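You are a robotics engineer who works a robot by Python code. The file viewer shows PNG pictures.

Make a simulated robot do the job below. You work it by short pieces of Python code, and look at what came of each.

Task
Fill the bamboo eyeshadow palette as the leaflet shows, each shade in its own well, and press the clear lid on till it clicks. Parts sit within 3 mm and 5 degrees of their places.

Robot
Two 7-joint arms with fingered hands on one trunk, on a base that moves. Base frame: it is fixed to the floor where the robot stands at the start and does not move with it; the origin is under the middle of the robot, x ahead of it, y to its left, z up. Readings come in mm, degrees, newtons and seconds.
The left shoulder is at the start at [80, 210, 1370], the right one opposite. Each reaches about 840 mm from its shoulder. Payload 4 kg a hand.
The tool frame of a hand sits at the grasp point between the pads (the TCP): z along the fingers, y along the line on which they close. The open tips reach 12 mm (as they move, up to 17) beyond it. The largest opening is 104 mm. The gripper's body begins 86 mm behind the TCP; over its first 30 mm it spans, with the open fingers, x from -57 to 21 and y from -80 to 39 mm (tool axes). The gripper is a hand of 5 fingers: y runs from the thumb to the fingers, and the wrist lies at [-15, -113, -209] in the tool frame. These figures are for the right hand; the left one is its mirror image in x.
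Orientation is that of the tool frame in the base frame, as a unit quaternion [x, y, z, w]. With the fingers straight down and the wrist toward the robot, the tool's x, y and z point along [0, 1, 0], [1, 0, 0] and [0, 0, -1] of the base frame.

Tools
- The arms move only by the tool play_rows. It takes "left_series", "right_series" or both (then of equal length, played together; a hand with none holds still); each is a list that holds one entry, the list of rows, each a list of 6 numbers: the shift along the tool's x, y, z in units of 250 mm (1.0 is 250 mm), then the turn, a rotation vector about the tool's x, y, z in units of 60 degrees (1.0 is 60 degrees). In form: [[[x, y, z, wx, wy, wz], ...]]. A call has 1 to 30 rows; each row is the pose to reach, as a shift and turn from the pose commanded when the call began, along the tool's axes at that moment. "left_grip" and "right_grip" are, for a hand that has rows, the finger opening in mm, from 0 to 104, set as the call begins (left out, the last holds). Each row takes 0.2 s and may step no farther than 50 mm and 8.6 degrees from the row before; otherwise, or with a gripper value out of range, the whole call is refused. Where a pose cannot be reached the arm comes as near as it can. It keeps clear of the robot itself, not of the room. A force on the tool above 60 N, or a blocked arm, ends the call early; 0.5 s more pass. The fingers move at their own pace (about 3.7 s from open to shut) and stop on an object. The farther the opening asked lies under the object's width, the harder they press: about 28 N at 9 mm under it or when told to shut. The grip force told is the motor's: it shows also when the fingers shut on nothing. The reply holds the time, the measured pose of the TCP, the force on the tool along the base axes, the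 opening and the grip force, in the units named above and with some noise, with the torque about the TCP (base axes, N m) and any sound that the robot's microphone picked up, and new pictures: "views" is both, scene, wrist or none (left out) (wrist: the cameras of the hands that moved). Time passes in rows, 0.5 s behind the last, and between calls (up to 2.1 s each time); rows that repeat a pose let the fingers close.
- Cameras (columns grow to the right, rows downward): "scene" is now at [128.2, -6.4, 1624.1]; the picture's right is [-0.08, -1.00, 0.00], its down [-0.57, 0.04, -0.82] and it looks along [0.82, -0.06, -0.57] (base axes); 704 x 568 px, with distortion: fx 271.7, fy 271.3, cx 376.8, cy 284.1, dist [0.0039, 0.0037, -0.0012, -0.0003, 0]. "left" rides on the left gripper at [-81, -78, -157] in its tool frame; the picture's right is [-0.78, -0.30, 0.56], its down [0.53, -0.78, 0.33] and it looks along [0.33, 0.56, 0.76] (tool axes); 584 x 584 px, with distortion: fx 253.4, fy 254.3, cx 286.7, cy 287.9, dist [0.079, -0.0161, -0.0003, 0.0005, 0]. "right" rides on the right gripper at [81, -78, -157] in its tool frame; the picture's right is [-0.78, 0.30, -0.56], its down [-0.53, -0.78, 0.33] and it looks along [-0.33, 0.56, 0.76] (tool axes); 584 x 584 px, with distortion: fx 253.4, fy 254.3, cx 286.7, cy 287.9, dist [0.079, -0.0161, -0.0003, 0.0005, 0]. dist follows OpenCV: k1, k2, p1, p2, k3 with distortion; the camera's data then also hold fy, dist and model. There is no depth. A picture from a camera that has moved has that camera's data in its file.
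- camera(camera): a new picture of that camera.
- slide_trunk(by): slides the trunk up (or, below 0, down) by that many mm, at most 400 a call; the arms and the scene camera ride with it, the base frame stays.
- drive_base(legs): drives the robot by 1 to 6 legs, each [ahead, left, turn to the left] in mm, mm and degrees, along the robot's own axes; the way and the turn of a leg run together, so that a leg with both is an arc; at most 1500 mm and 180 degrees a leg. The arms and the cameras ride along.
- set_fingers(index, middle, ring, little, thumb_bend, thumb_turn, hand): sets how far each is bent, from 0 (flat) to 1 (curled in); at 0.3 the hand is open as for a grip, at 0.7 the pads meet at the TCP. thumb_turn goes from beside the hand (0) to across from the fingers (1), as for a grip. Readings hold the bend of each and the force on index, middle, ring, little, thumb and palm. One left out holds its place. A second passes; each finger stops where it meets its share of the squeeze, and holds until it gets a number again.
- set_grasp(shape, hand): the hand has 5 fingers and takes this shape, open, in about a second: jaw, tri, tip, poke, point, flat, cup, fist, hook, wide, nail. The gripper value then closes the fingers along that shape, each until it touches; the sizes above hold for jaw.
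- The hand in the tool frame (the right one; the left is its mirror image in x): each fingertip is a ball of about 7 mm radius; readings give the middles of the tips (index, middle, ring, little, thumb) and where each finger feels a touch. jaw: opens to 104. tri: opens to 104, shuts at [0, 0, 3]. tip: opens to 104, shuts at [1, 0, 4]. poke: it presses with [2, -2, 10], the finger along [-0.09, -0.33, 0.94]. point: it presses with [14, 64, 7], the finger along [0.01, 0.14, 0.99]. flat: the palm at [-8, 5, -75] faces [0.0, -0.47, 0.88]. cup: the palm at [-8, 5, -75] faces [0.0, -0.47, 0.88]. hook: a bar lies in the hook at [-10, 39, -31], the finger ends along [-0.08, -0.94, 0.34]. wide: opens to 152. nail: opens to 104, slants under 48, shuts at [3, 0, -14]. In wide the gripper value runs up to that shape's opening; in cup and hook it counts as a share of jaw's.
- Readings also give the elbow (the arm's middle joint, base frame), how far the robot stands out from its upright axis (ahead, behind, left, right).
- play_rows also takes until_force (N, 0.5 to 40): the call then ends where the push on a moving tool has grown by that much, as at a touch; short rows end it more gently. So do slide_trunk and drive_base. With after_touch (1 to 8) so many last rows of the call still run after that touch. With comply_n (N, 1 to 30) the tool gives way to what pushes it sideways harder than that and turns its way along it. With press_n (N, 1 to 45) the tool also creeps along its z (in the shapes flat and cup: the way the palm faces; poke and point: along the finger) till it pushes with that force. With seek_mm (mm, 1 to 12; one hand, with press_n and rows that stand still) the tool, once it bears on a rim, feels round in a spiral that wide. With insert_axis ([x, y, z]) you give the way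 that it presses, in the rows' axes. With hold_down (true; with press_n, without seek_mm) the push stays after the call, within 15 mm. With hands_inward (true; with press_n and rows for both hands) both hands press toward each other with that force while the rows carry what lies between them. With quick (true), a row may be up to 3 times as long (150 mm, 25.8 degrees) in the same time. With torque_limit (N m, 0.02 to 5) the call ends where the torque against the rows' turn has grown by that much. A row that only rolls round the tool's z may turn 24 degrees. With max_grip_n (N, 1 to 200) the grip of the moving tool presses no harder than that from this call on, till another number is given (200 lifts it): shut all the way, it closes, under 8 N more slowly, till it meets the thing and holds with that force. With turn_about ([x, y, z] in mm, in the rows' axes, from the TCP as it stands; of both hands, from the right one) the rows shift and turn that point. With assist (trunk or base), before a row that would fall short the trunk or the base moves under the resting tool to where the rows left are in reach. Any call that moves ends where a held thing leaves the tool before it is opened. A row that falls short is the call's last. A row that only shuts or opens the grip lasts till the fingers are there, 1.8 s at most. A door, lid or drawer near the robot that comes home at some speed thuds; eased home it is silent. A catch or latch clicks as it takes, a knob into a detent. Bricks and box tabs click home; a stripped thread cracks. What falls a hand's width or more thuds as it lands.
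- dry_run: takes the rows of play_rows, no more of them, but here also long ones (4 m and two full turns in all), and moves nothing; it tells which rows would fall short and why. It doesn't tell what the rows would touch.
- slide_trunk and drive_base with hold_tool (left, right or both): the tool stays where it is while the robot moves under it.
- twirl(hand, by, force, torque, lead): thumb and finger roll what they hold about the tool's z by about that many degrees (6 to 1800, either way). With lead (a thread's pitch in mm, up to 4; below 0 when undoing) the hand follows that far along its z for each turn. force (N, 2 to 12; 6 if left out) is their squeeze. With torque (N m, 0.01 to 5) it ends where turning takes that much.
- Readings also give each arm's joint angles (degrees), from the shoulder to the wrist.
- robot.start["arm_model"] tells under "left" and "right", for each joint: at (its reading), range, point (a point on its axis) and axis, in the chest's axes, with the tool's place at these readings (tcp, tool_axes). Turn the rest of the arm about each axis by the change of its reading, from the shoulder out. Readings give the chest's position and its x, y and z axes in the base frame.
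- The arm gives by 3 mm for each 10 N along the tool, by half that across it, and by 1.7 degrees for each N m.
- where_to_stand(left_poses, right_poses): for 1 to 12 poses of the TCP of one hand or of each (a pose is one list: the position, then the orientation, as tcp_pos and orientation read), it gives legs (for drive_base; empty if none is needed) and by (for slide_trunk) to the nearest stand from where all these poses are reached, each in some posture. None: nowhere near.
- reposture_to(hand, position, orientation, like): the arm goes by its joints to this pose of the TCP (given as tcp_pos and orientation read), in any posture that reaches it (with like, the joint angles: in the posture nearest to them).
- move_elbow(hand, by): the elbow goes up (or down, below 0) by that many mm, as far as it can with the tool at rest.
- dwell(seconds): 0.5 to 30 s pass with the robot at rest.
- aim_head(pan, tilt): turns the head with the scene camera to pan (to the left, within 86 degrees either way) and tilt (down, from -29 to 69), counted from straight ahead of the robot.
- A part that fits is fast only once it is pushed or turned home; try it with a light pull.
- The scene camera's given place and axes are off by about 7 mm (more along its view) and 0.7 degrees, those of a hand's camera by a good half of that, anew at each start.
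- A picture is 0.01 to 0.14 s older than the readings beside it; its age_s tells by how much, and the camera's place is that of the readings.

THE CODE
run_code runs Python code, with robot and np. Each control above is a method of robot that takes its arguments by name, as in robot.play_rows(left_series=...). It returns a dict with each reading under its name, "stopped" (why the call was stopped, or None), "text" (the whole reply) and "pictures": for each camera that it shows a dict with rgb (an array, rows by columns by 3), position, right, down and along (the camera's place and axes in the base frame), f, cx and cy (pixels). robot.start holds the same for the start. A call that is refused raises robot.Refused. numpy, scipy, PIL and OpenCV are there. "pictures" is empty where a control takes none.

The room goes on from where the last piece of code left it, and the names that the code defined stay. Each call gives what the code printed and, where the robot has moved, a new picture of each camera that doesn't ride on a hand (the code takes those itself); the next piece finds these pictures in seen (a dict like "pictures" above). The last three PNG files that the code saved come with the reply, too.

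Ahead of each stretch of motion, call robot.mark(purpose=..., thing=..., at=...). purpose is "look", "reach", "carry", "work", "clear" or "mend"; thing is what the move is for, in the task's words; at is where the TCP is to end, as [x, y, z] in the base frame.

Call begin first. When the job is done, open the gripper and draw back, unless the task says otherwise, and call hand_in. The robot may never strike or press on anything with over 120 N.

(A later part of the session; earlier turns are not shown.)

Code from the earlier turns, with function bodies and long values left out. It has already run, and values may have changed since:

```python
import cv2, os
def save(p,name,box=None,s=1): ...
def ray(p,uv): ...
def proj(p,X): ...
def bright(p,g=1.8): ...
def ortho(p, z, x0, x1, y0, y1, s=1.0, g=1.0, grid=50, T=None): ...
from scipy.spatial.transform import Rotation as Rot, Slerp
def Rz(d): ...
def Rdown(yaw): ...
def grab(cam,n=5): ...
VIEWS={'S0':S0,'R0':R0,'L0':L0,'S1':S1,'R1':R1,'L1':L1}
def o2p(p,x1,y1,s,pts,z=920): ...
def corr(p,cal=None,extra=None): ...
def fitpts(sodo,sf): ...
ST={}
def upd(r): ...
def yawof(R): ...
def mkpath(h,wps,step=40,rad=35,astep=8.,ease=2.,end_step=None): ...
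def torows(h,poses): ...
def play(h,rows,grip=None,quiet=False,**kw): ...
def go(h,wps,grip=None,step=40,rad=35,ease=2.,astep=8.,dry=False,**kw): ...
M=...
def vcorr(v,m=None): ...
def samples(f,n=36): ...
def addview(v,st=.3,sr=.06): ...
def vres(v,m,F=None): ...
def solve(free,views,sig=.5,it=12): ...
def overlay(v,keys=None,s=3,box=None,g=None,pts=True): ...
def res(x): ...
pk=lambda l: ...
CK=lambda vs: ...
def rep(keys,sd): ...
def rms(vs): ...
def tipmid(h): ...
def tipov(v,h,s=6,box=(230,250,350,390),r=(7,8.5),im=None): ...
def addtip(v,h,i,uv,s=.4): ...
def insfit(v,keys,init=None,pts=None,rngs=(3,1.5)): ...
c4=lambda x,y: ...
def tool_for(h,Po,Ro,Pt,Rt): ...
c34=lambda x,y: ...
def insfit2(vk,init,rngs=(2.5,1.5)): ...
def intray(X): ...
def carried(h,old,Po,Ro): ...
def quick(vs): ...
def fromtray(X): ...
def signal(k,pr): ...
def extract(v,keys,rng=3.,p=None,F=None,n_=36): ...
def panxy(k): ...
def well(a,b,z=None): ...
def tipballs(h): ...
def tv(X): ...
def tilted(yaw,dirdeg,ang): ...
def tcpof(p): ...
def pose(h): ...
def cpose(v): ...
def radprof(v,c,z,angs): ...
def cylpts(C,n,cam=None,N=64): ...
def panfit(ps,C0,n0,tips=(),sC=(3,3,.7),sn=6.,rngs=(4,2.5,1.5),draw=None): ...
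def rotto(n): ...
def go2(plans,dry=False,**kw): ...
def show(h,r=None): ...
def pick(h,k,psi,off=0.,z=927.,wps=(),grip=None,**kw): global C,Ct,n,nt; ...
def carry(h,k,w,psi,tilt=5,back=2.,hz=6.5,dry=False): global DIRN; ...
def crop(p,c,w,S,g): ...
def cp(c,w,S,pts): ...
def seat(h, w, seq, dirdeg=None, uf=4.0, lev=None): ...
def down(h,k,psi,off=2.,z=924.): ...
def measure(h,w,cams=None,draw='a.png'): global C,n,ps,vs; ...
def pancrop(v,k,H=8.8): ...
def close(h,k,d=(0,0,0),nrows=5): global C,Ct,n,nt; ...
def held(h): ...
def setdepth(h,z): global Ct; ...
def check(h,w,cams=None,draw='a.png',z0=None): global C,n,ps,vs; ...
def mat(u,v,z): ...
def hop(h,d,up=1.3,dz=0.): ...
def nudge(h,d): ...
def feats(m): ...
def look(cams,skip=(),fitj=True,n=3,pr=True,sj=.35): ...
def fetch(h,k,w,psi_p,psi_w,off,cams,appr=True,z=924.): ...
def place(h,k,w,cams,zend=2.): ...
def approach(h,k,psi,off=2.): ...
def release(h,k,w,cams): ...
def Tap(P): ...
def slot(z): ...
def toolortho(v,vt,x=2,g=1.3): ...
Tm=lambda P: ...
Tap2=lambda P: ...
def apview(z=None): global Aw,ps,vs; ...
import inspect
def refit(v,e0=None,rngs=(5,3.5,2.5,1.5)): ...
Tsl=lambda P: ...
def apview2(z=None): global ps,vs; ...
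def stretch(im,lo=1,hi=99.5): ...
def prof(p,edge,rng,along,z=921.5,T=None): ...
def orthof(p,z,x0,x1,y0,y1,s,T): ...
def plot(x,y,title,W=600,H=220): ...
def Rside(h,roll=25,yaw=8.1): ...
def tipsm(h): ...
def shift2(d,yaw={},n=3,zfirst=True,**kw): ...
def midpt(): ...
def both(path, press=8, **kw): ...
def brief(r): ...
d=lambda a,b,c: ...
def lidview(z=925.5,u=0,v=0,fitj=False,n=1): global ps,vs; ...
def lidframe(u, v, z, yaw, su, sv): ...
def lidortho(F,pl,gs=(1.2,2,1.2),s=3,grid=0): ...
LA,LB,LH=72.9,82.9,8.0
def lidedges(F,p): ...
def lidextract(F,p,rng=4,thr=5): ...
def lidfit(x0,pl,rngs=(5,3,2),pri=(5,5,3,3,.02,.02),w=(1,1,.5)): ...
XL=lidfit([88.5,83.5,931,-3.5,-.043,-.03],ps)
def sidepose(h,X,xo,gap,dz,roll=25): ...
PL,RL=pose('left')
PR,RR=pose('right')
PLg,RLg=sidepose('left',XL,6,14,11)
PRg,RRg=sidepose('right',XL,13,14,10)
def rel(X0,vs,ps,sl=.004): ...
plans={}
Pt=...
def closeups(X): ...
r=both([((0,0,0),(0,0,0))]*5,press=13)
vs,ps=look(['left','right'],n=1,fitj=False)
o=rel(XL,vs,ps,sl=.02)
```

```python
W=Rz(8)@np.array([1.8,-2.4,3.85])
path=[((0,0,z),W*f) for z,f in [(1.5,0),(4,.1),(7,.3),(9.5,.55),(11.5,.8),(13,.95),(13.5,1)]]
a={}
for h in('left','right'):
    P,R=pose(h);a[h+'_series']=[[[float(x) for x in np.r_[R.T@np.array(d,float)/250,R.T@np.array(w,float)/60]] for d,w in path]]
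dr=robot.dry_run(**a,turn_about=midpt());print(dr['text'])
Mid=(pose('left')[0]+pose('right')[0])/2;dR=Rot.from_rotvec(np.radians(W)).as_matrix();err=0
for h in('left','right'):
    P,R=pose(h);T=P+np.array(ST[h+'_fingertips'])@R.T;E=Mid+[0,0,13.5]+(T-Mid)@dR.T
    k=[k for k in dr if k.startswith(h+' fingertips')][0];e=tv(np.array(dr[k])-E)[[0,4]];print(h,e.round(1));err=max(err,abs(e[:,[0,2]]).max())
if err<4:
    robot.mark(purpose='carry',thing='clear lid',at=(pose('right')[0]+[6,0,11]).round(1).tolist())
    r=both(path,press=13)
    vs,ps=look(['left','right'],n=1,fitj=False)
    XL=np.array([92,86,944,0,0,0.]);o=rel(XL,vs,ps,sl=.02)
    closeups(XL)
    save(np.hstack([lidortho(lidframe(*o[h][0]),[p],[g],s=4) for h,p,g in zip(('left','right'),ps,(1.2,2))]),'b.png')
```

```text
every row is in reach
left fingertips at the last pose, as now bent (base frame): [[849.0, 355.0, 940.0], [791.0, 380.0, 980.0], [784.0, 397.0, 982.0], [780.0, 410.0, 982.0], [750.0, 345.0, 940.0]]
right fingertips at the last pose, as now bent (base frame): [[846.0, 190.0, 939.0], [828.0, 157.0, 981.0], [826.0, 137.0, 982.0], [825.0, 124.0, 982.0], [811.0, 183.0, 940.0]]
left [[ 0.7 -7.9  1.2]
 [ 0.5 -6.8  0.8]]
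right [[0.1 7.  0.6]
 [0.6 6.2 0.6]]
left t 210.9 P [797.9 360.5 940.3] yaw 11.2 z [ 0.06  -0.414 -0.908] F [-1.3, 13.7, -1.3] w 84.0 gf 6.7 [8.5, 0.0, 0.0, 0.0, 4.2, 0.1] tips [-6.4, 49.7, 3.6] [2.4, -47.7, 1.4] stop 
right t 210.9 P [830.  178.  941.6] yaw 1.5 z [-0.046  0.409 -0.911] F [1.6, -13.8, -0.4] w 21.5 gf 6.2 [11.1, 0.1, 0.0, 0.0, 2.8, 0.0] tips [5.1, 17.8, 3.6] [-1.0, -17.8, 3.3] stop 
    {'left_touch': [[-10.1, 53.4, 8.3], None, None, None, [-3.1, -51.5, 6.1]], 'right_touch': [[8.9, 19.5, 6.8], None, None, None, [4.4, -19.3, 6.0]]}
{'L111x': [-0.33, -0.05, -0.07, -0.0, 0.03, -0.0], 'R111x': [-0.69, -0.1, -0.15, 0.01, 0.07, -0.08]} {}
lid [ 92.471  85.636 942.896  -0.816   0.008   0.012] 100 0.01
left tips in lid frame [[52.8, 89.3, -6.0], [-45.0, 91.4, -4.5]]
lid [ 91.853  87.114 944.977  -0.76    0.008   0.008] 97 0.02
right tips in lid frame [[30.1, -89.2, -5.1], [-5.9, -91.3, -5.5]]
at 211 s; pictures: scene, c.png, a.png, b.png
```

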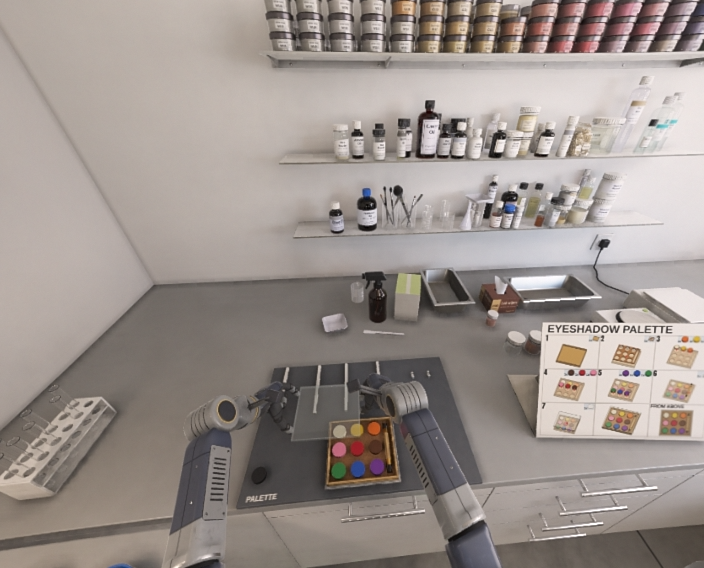

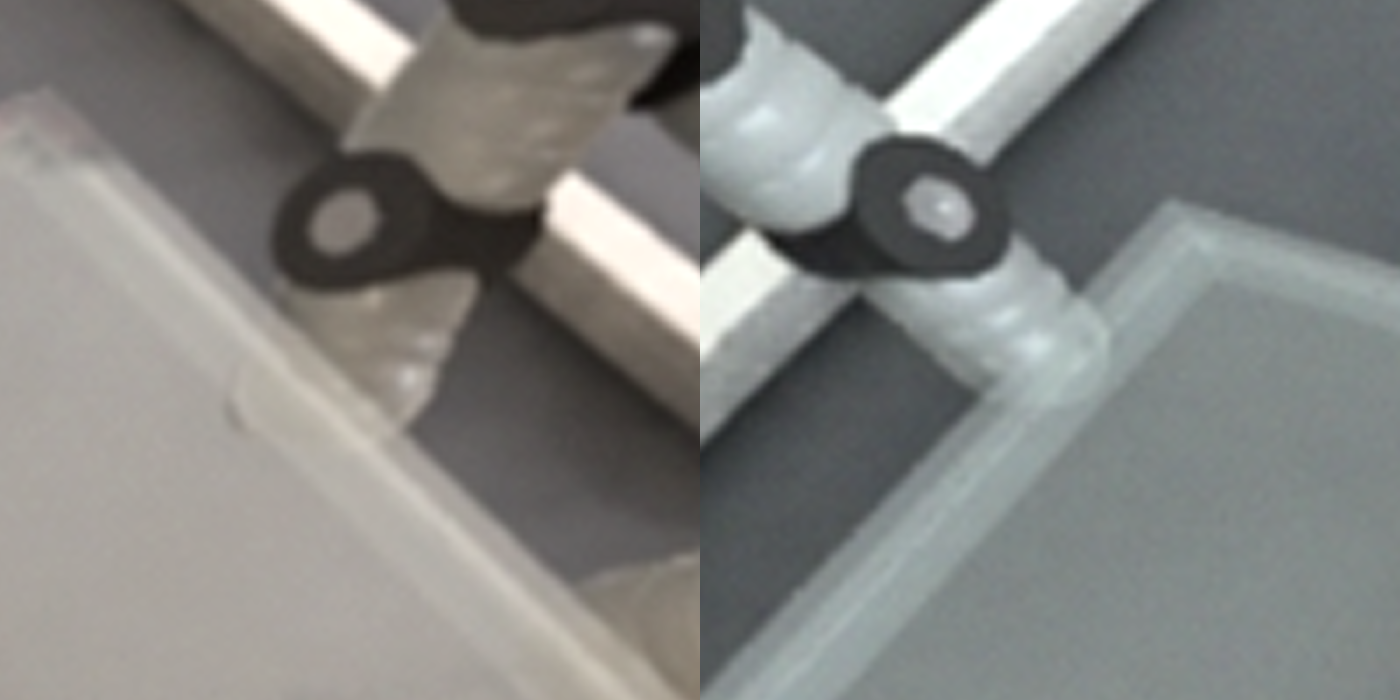

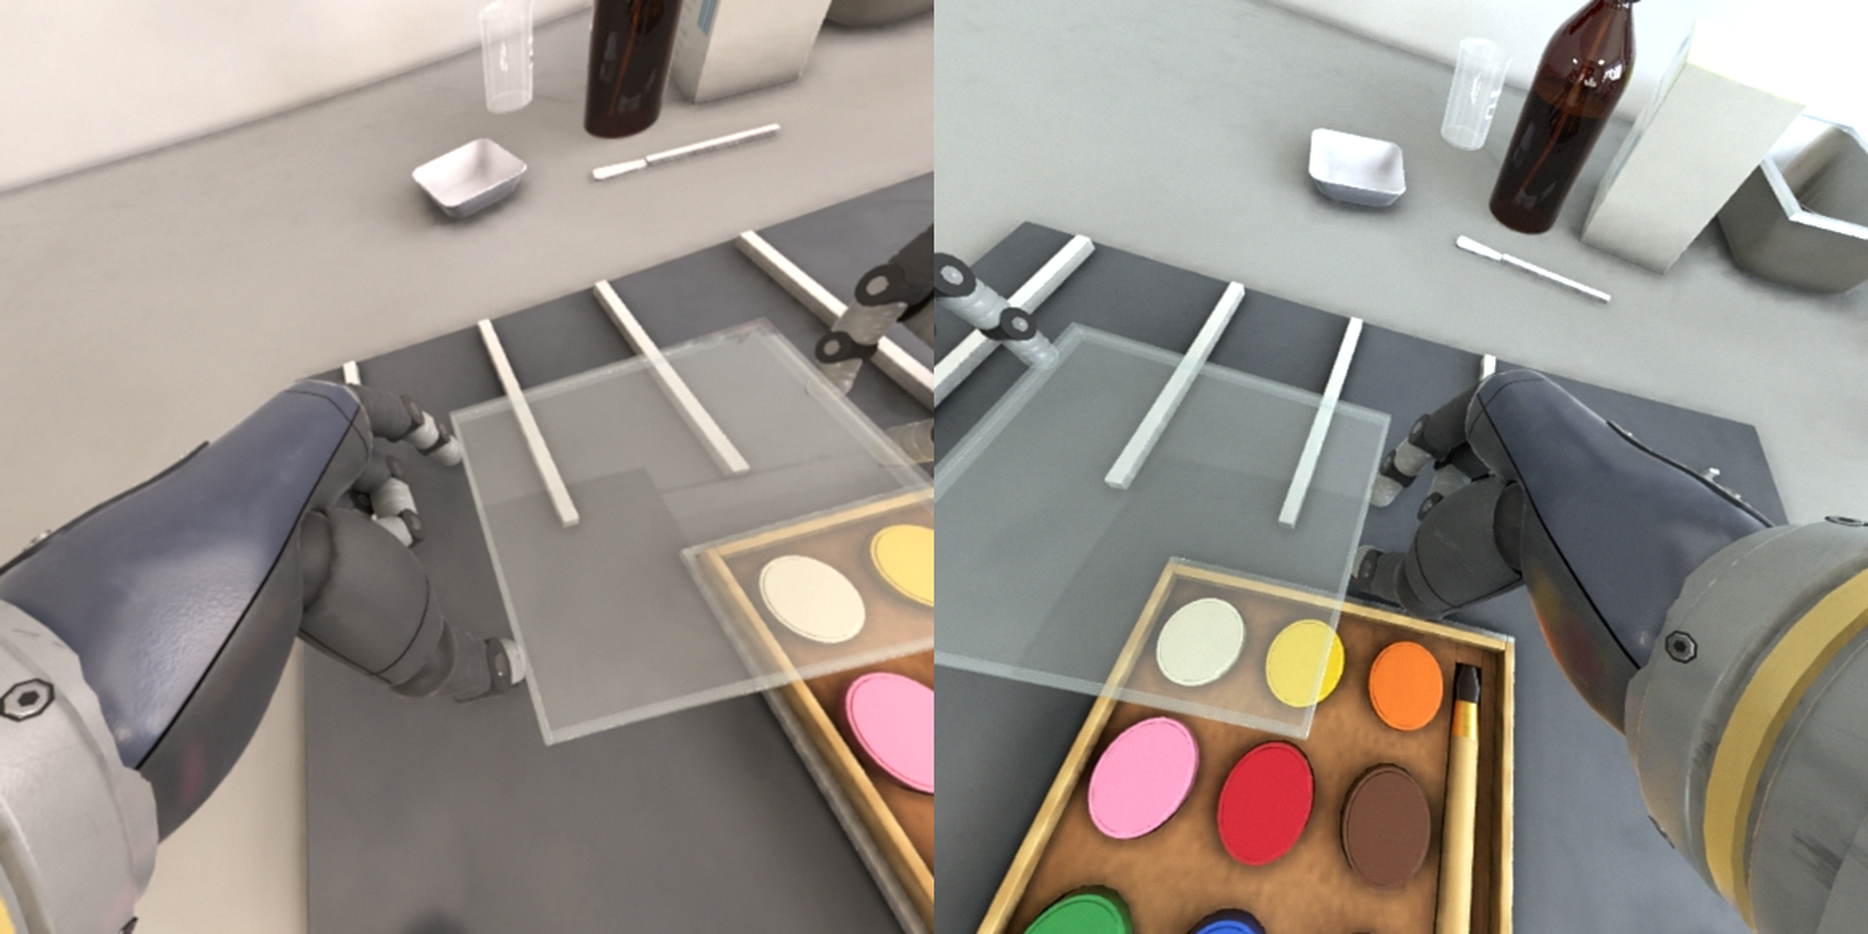

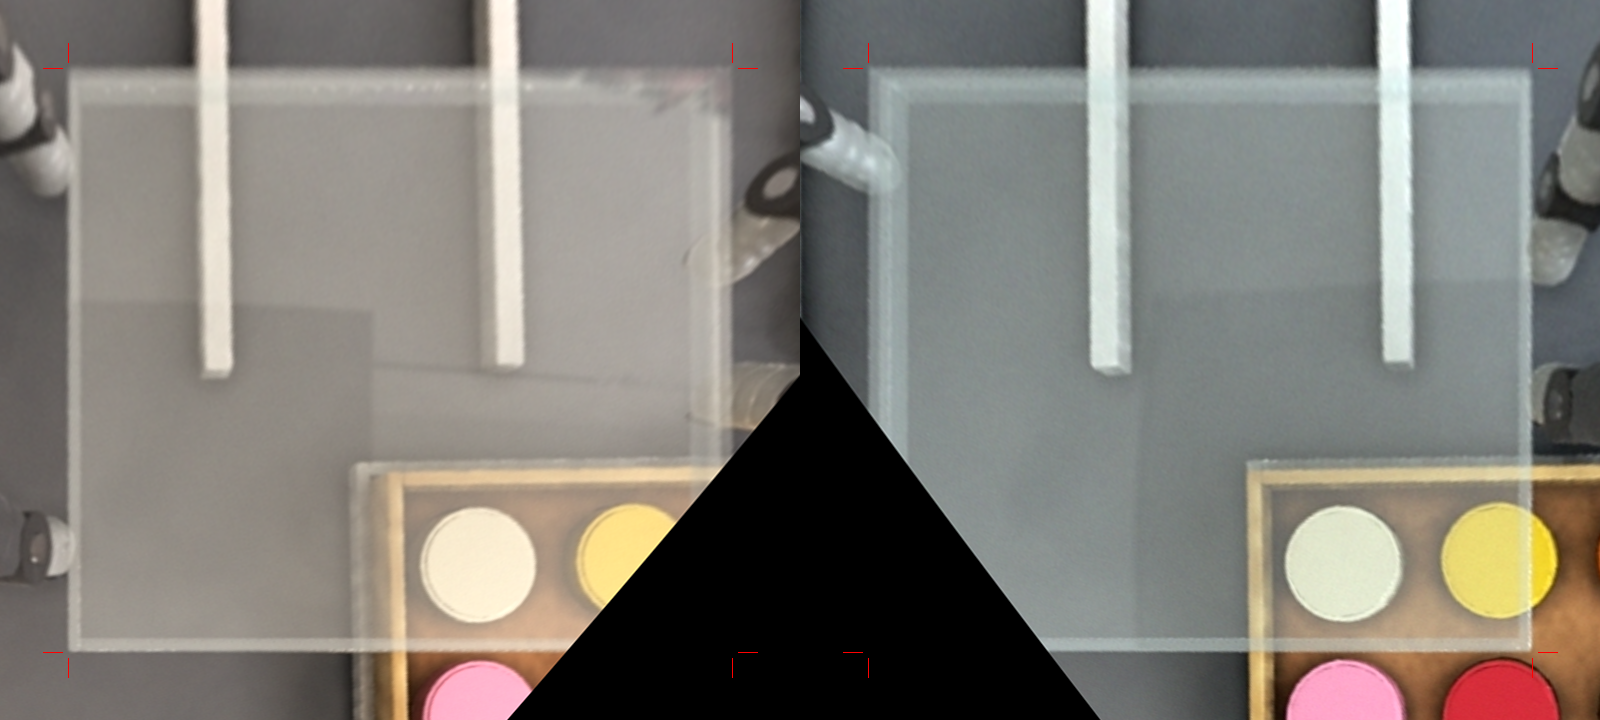

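```python
D=Rz(8)@np.array([-93.8,-86.4,0.]);W=Rz(8)@np.array([-.55,.45,.85])
N=15;t=np.arange(1,N+1)/N;v=np.minimum(1,np.minimum(np.arange(N)+.6,N-np.arange(N)-.4)/3.5);s=np.cumsum(v)/v.sum()
path=[(D*si+[0,0,4*np.sin(np.pi*ti)**.7 if ti<1 else 0],W*si) for si,ti in zip(s,t)]
robot.mark(purpose='carry',thing='clear lid',at=(pose('right')[0]+D).round(1).tolist())
r=both(path,press=13)
vs,ps=look(['left','right'],n=2,fitj=False)
XL=np.array([-2,-1,943.5,0,0,0.]);o=rel(XL,vs,ps,sl=.02)
save(np.hstack([bright(VIEWS[vs[0]],1.2),bright(VIEWS[vs[1]],2)]),'a.png',s=1.6)
save(np.hstack([lidortho(lidframe(*o[h][0]),[p],[g],s=4) for h,p,g in zip(('left','right'),ps,(1.2,2))]),'b.png')
```

```text
left t 214.6 P [715.7 261.4 939.8] yaw 12.4 z [ 0.064 -0.421 -0.905] F [-1.7, 12.1, -0.6] w 84.0 gf 6.1 [8.1, 0.1, 0.1, 0.0, 4.1, 0.0] tips [-7.0, 51.6, 3.0] [1.2, -48.4, 2.8] stop 
right t 214.6 P [751.2  79.  940.4] yaw 2.3 z [-0.062  0.398 -0.915] F [1.1, -12.2, -0.3] w 21.5 gf 6.6 [10.0, 0.0, 0.0, 0.1, 3.2, 0.0] tips [4.8, 17.0, 3.9] [-1.0, -17.8, 3.3] stop 
    {'left_touch': [[-11.6, 54.4, 7.9], None, None, None, [-3.1, -50.8, 7.4]], 'right_touch': [[9.6, 19.2, 7.2], None, None, None, [5.7, -18.9, 5.7]]}
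{'L112x': [-1.09, -0.26, 0.65, -0.17, 0.06, -0.32], 'R112x': [-0.44, -0.73, -0.11, -0.11, 0.07, 0.08]} {}
lid [ -1.738  -0.097 945.188  -0.176  -0.013  -0.006] 99 0.16
left tips in lid frame [[54.0, 87.4, -5.0], [-46.3, 87.5, -6.4]]
lid [ -1.461  -0.804 943.341   0.262   0.003   0.008] 100 0.01
right tips in lid frame [[29.3, -89.5, -5.0], [-6.0, -91.5, -4.9]]
at 215 s; pictures: scene, a.png, b.png
```

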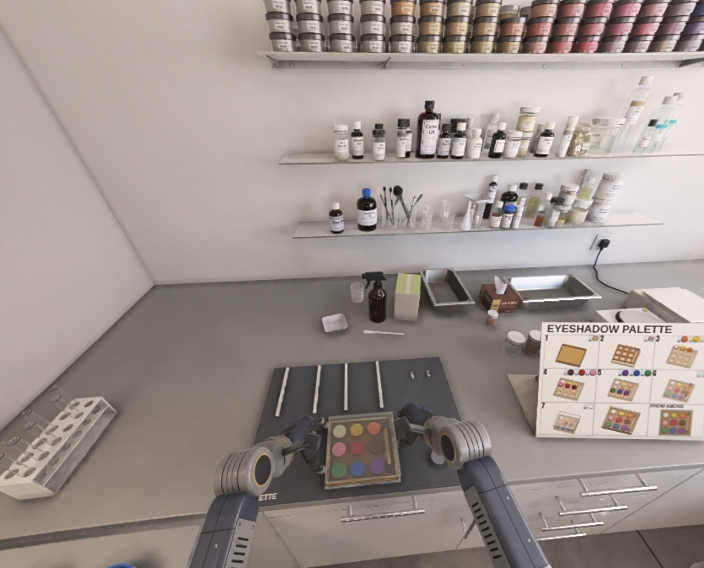

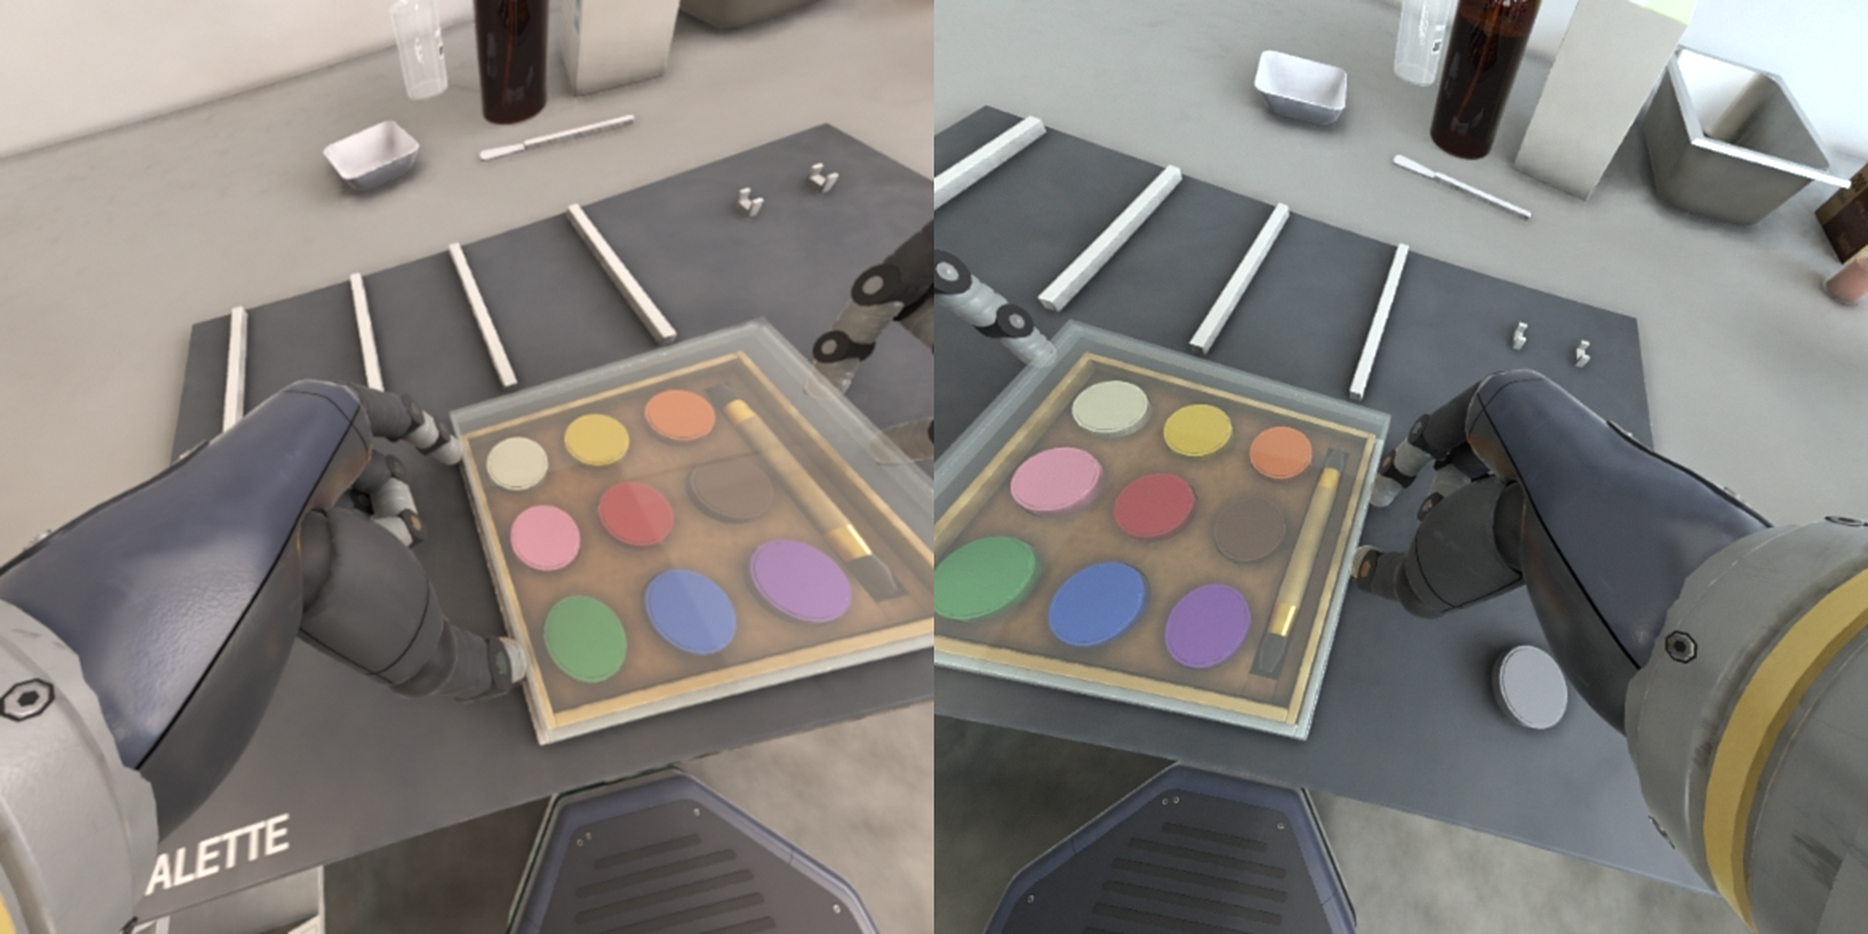

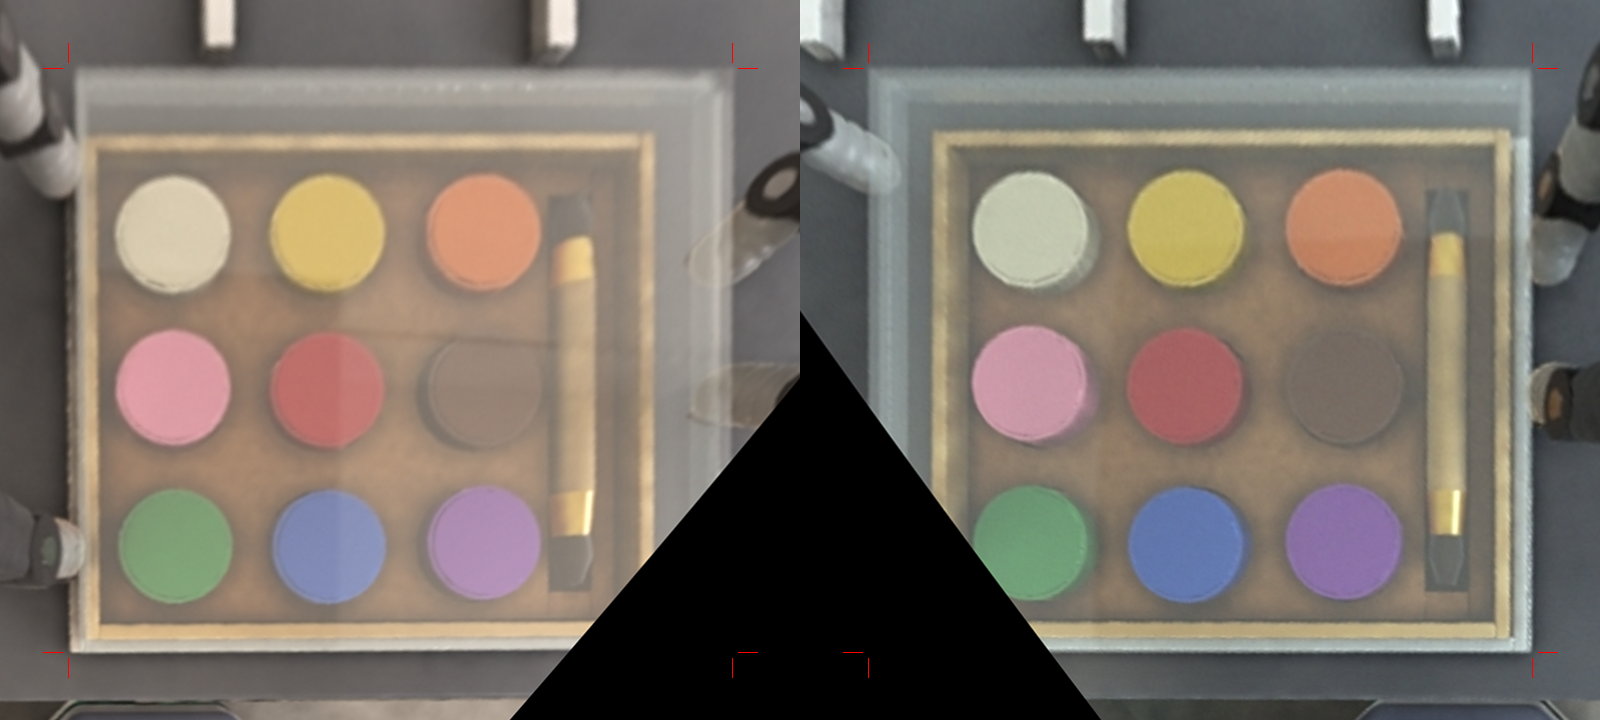

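```python
from scipy.optimize import least_squares
def edgepts(p,C,Q,ax,sg,h,z,ts,chan,pol,rng,thr,last=False):
    a=(p['rgbf'] if 'rgbf' in p else p['rgb']).astype(np.float32)*(2 if p['cam']=='right' else 1.2)
    src={'b':a[...,2],'rb':a[...,0]-a[...,2],'r':a[...,0]}[chan].copy();d=np.arange(-rng-1,rng+1.01,.1);out=[]
    for t in ts:
        X=np.zeros((5,len(d),3));X[...,ax]=sg*(h+d)[None];X[...,1-ax]=(t+np.arange(-2,3))[:,None];X[...,2]=z
        uv=proj(p,C+X.reshape(-1,3)@Q.T).reshape(5,-1,2).astype(np.float32)
        if uv.min()<2 or uv.max()>src.shape[0]-3:continue
        y=cv2.remap(src,uv[...,0],uv[...,1],cv2.INTER_CUBIC).mean(0);g=-pol*np.gradient(cv2.GaussianBlur(y[None],(0,0),3)[0],d)
        k=[i for i in range(10,len(d)-10) if g[i]>=g[i-1] and g[i]>g[i+1] and g[i]>max(thr,.45*g.max())]
        if k:out.append(uv[2,k[-1] if last else max(k,key=lambda i:g[i])])
    return np.array(out)
def moved(p,e):
    q=dict(p);dR=Rot.from_rotvec(np.radians(e[3:])).as_matrix();q['position']=p['position']+e[:3]
    for k in('right','down','along'):q[k]=dR@p[k]
    return q
TU,TV,TW=M['tU'],M['tV'],M['tw']
REL={}
for v,X in(('L111x',[92.471,85.636,942.896,-.816,.008,.012]),('R111x',[91.853,87.114,944.977,-.76,.008,.008])):
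    p=vcorr(v);X=lidfit(X,[p],rngs=(2,));C,Q=lidframe(*X);s=1 if v[0]=='L' else -1
    REL[p['cam']]=proj(p,C+Q@[-LA,s*LB,0])[0]
def joint(pl,z0,x0=None,wrel=1.,pr=True):
    TC=np.array([M['ux'],M['uy'],925.]);TQ=Rz(M['ua'])
    def lf(x):
        Q=TQ@Rot.from_rotvec(np.radians(x[3:6])).as_matrix();return TC+TQ@x[:3],Q
    x=np.zeros(18) if x0 is None else x0.copy();x[2]=z0;x[6:]=0
    for rng in(3,2,1.2):
        O=[];C,Q=lf(x)
        for i,p0 in enumerate(pl):
            p=moved(p0,x[6+6*i:12+6*i]);s=1 if p['cam']=='left' else -1;A=np.arange(-72,73,6);B=np.arange(-60,61,6)
            for nm,ax,sg,h,ts,ch,pol in[('t',0,1,TU,A,'rb',1),('t',1,-s,TV,B,'rb',1),('t',1,s,TV,B,'rb',1),('t',0,-1,TU,A,'rb',1),('t',0,-1,TU-TW,A,'r',-1),('t',1,s,TV-TW,B,'r',-1)]:
                O.append((i,nm,ax,sg,h,edgepts(p,TC,TQ,ax,sg,h,0,ts,ch,pol,rng,4)))
            for ax,sg,h,ts in[(0,1,LA,A),(1,-s,LB,np.arange(-60,67,6))]:
                O.append((i,'l',ax,sg,h,edgepts(p,C,Q,ax,sg,h,0,ts,'b',1,rng+1,5,True)))
        O=[o for o in O if len(o[5])]
        def f(x,det=False):
            e=[];L=lf(x);pp=[moved(p0,x[6+6*i:12+6*i]) for i,p0 in enumerate(pl)]
            for i,nm,ax,sg,h,uv in O:
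                C,Q=L if nm=='l' else (TC,TQ);c=Q.T@(pp[i]['position']-C);d=ray(pp[i],uv)@Q;X=c+d*(-c[2]/d[:,2])[:,None]
                e.append((sg*X[:,ax]-h)/np.hypot(1,d[:,ax]/d[:,2]))
                if det:print('LR'[i],nm,'uv'[ax],sg,round(h,1),len(uv),np.median(e[-1]).round(2),end=' | ')
            for p in pp:
                C,Q=L;c=Q.T@(p['position']-C);d=ray(p,REL[p['cam']])[0]@Q;X=c-d*c[2]/d[2];s=1 if p['cam']=='left' else -1
                e.append(np.repeat(wrel*(X[:2]-[-LA,s*LB]),3))
                if det:print('rel',(X[:2]-[-LA,s*LB]).round(2),end=' ')
            for i in range(2):e+= [x[6+6*i:9+6*i]*.05,np.repeat(x[9+6*i:12+6*i]*1.,2)]
            return np.concatenate(e)
        x=least_squares(f,x,loss='cauchy',f_scale=.4).x
    if pr:f(x,True)
    print('\nlid rel tray',x[:6].round(2),'cams',x[6:].round(2))
    pp=[moved(p0,x[6+6*i:12+6*i]) for i,p0 in enumerate(pl)]
    Tt=lambda P:TC+P@TQ.T
    ims=[]
    for p,g,s in zip(pp,(1.2,2),(1,-1)):
        ims.append(np.vstack([ortho(p,0,a-14,a+14,s*80-18,s*80+18,16,g=g,grid=0,T=Tt) for a in(70,-70)]))
    save(np.hstack(ims),'c.png')
    return x,pp
vs,ps=look(['left','right'],n=4,fitj=False)
XJ,pp=joint(ps,18.5)
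```

```text
lid [ 92.474  85.616 942.868  -0.808   0.009   0.012] 100 0.02
lid [ 91.829  87.125 944.948  -0.768   0.009   0.008] 97 0.02
{'L113x': [-1.09, -0.25, 0.63, -0.17, 0.06, -0.32], 'R113x': [-0.5, -0.49, -0.18, -0.08, 0.08, 0.06]} {}
L t u 1 69.9 25 0.09 | L t v -1 80.3 17 -0.1 | L t v 1 80.3 21 -0.1 | L t u -1 69.9 22 0.41 | L t u -1 66.4 22 -0.18 | L t v 1 76.8 21 -0.01 | L l u 1 72.9 25 0.0 | L l v -1 82.9 15 -0.04 | R t u 1 69.9 25 0.03 | R t v 1 80.3 14 -0.08 | R t v -1 80.3 21 0.14 | R t u -1 69.9 20 0.4 | R t u -1 66.4 21 -0.31 | R t v -1 76.8 19 -0.36 | R l u 1 72.9 25 -0.0 | R l v 1 82.9 12 0.03 | rel [-0.01  3.42] rel [-0.58 -0.18] 
lid rel tray [ 0.33 -2.83 18.17  0.87 -0.31  0.37] cams [ 0.61  2.19  0.32 -0.31  0.22 -0.27  0.65 -4.24  0.14  0.25  0.11  0.09]
at 215 s; pictures: c.png
```

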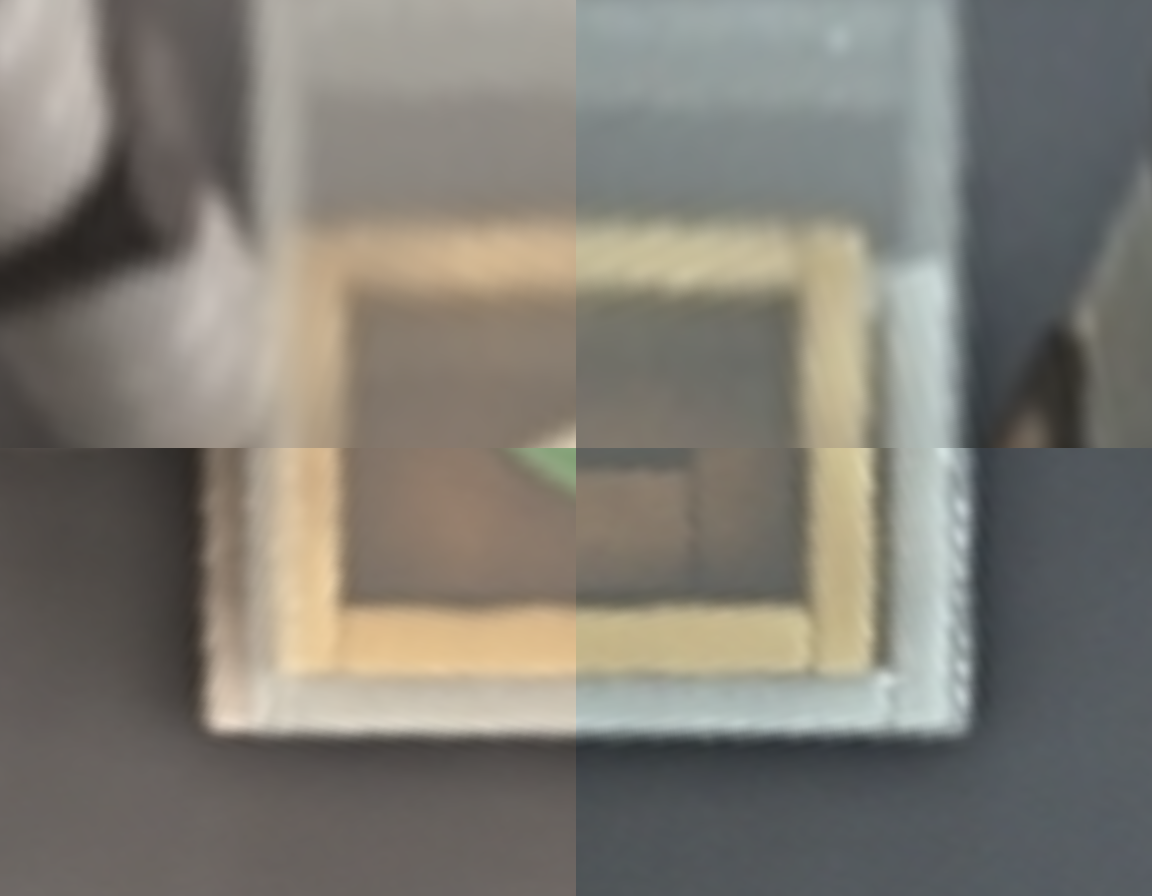

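```python
src=inspect.getsource(joint).replace("[(0,1,LA,A),(1,-s,LB,np.arange(-60,67,6))]","[(0,1,LA,A),(1,-s,LB,np.arange(-60,67,6)),(1,s,LB,OWN)]")
OWN=np.arange(60,70,1.)
exec(src)
TV=80.1;TU=70.1;TW=4.
for LA in(73.3,73.7):
    LB=LA+10;XJ,pp=joint(ps,18,np.r_[0,-1.8,18,0,0,.2,np.zeros(12)])
print([tv(p['position']-[M['ux'],M['uy'],925]).round(1) for p in pp])
```

```text
L t u 1 70.1 25 0.0 | L t v -1 80.1 17 -0.0 | L t v 1 80.1 21 -0.4 | L t u -1 70.1 22 0.0 | L t u -1 66.1 22 -0.01 | L t v 1 76.1 21 0.1 | L l u 1 73.3 25 0.0 | L l v -1 83.3 15 -0.0 | L l v 1 83.3 10 0.3 | R t u 1 70.1 25 0.01 | R t v 1 80.1 14 0.0 | R t v -1 80.1 21 -0.0 | R t u -1 70.1 20 0.09 | R t u -1 66.1 21 -0.01 | R t v -1 76.1 21 -0.1 | R l u 1 73.3 25 0.01 | R l v 1 83.3 12 -0.07 | R l v -1 83.3 10 0.11 | rel [-0.11  1.14] rel [-0.01 -0.31] 
lid rel tray [ 0.44 -1.99 17.72  0.39 -0.25  0.15] cams [ 0.07  0.72 -0.08 -0.06  0.   -0.17  0.29 -2.82  0.45 -0.03  0.03 -0.03]
L t u 1 70.1 25 0.07 | L t v -1 80.1 17 -0.13 | L t v 1 80.1 21 -0.41 | L t u -1 70.1 22 0.01 | L t u -1 66.1 22 -0.0 | L t v 1 76.1 21 0.09 | L l u 1 73.7 25 0.0 | L l v -1 83.7 15 0.05 | L l v 1 83.7 10 -0.0 | R t u 1 70.1 25 0.08 | R t v 1 80.1 14 -0.01 | R t v -1 80.1 21 0.0 | R t u -1 70.1 20 0.1 | R t u -1 66.1 21 -0.0 | R t v -1 76.1 21 -0.0 | R l u 1 73.7 25 0.01 | R l v 1 83.7 12 -0.02 | R l v -1 83.7 10 -0.02 | rel [-0.14  0.48] rel [ 0.18 -0.14] 
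lid rel tray [ 0.69 -1.84 17.32  0.3   0.05  0.06] cams [ 0.23  0.74  0.06 -0.07  0.07 -0.12  0.22 -2.74  0.53 -0.05  0.03 -0.09]
[array([-63.3,  81.5, 187.7]), array([-60. , -80.3, 195.5])]
at 215 s; pictures: c.png
```

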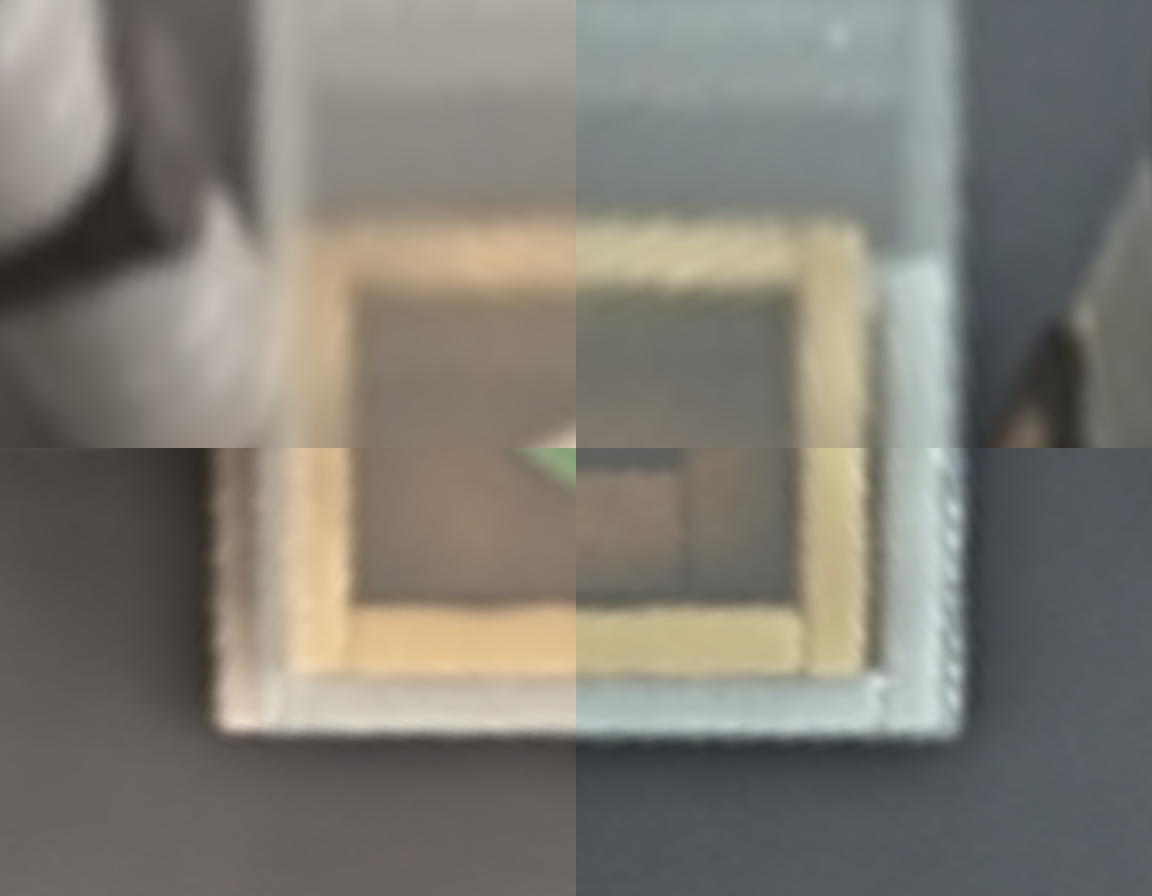

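```python
def lidmove(d,w=(0,0,0),fr=(.3,.7,1),**kw):
    D=Rz(M['ua'])@np.array(d,float);W=Rz(M['ua'])@np.array(w,float)
    return both([(D*f,W*f) for f in fr],press=kw.pop('press',13),**kw)
def lidcheck(z):
    global vs,ps,XJ,pp
    vs,ps=look(['left','right'],n=4,fitj=False,pr=False)
    XJ,pp=joint(ps,z)
robot.mark(purpose='carry',thing='clear lid',at=(pose('right')[0]+[-1,1.8,-7.3]).round(1).tolist())
r=lidmove((-.7,1.85,-7.3),(-.3,0,-.05))
lidcheck(10)
```

```text
left t 215.7 P [714.4 262.9 934.3] yaw 12.3 z [ 0.065 -0.421 -0.905] F [-2.4, 13.8, -0.7] w 84.0 gf 6.6 [8.2, 0.0, 0.0, 0.1, 4.5, 0.0] tips [-7.0, 51.6, 3.0] [1.8, -47.8, 3.5] stop 
right t 215.7 P [751.2  80.6 933.2] yaw 2.1 z [-0.058  0.395 -0.917] F [2.1, -12.4, -0.8] w 21.5 gf 7.5 [10.4, 0.0, 0.0, 0.0, 3.4, 0.0] tips [4.8, 17.0, 3.9] [-1.0, -17.8, 3.3] stop 
    {'left_touch': [[-10.8, 53.7, 8.2], None, None, None, [-2.9, -50.8, 7.1]], 'right_touch': [[8.9, 19.7, 7.1], None, None, None, [5.2, -19.0, 6.0]]}
L t u 1 70.1 25 0.0 | L t v -1 80.1 16 -0.0 | L t v 1 80.1 21 0.1 | L t u -1 70.1 21 0.01 | L t u -1 66.1 21 -0.09 | L t v 1 76.1 21 -0.0 | L l u 1 73.7 25 0.01 | L l v -1 83.7 15 -0.0 | L l v 1 83.7 10 -0.1 | R t u 1 70.1 25 -0.0 | R t v 1 80.1 14 -0.0 | R t v -1 80.1 21 0.1 | R t u -1 70.1 20 0.1 | R t u -1 66.1 20 -0.05 | R t v -1 76.1 21 0.0 | R l u 1 73.7 25 0.0 | R l v 1 83.7 12 -0.01 | R l v -1 83.7 10 -0.09 | rel [-0.25  0.05] rel [0.36 0.3 ] 
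lid rel tray [-0.06  0.01 10.93  0.28 -0.14  0.13] cams [-0.07  0.16  0.01  0.04 -0.01 -0.07 -0.23 -2.32  0.93  0.04 -0.02  0.03]
at 216 s; pictures: scene, c.png
```

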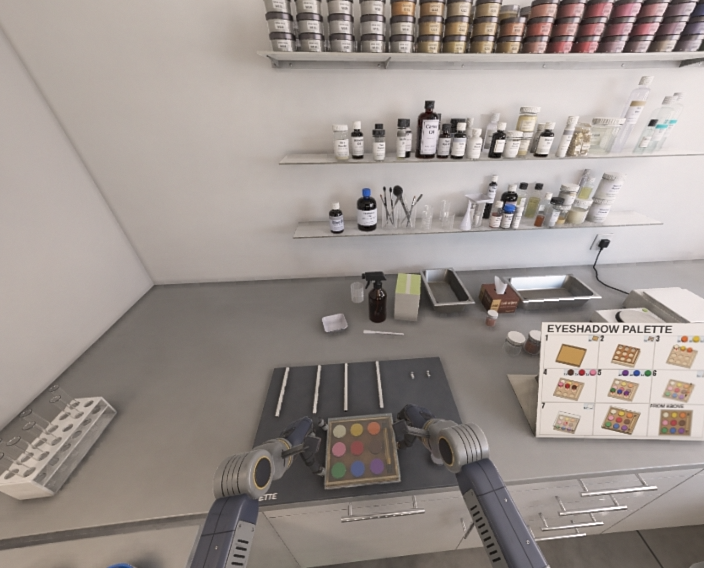

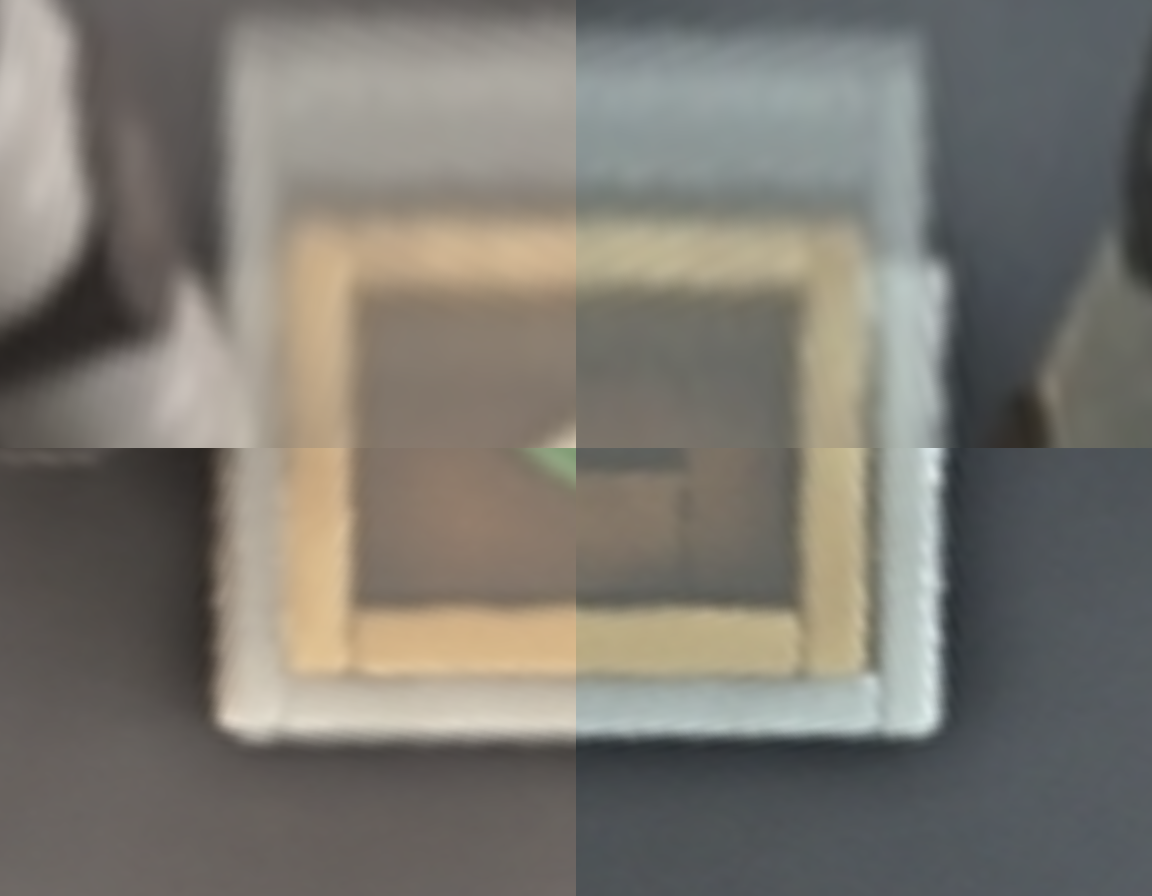

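```python
robot.mark(purpose='carry',thing='clear lid',at=(pose('right')[0]+[0,0,-5]).round(1).tolist())
try:
    r=lidmove((0,0,-5),(-.2,.1,-.08),fr=(.25,.5,.75,1),until_force=4)
except robot.Refused as e:
    print('refused',e);r=lidmove((0,0,-4.5),(-.2,.1,-.08),fr=(.25,.5,.75,1))
lidcheck(6)
```

```text
left t 216.8 P [714.1 262.1 929.5] yaw 12.0 z [ 0.063 -0.432 -0.9  ] F [-2.2, 13.2, 3.3] w 84.1 gf 6.5 [7.7, 0.0, 0.1, 0.1, 4.5, 0.0] tips [-7.0, 51.6, 3.0] [0.1, -48.4, 3.4] stop 
right t 216.8 P [749.9  80.3 929. ] yaw 2.1 z [-0.058  0.394 -0.917] F [0.7, -13.0, -0.3] w 20.8 gf 6.9 [10.7, 0.0, 0.0, 0.1, 3.1, 0.1] tips [5.5, 17.9, 4.1] [-1.0, -17.8, 3.3] stop 
    {'left_touch': [[-11.3, 53.0, 7.3], None, None, None, [-4.5, -49.5, 5.8]], 'right_touch': [[9.7, 19.9, 7.1], None, None, None, [5.7, -19.3, 6.0]]}
L t u 1 70.1 25 -0.0 | L t v -1 80.1 16 -0.08 | L t v 1 80.1 21 0.02 | L t u -1 70.1 20 0.06 | L t u -1 66.1 21 0.0 | L t v 1 76.1 21 0.02 | L l u 1 73.7 25 -0.01 | L l v -1 83.7 15 -0.01 | L l v 1 83.7 10 -0.07 | R t u 1 70.1 25 0.01 | R t u -1 70.1 20 0.04 | R t u -1 66.1 20 -0.01 | R t v -1 76.1 21 0.06 | R l u 1 73.7 25 -0.08 | R l v 1 83.7 11 0.39 | rel [0.22 0.04] rel [0.3 5.6] 
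lid rel tray [-0.62 -0.28  7.96  1.05  0.43  0.07] cams [ 0.36  0.04  0.49  0.09  0.16 -0.04 -4.22  1.81 -1.79 -0.09 -1.1  -0.22]
at 217 s; pictures: scene, c.png
```

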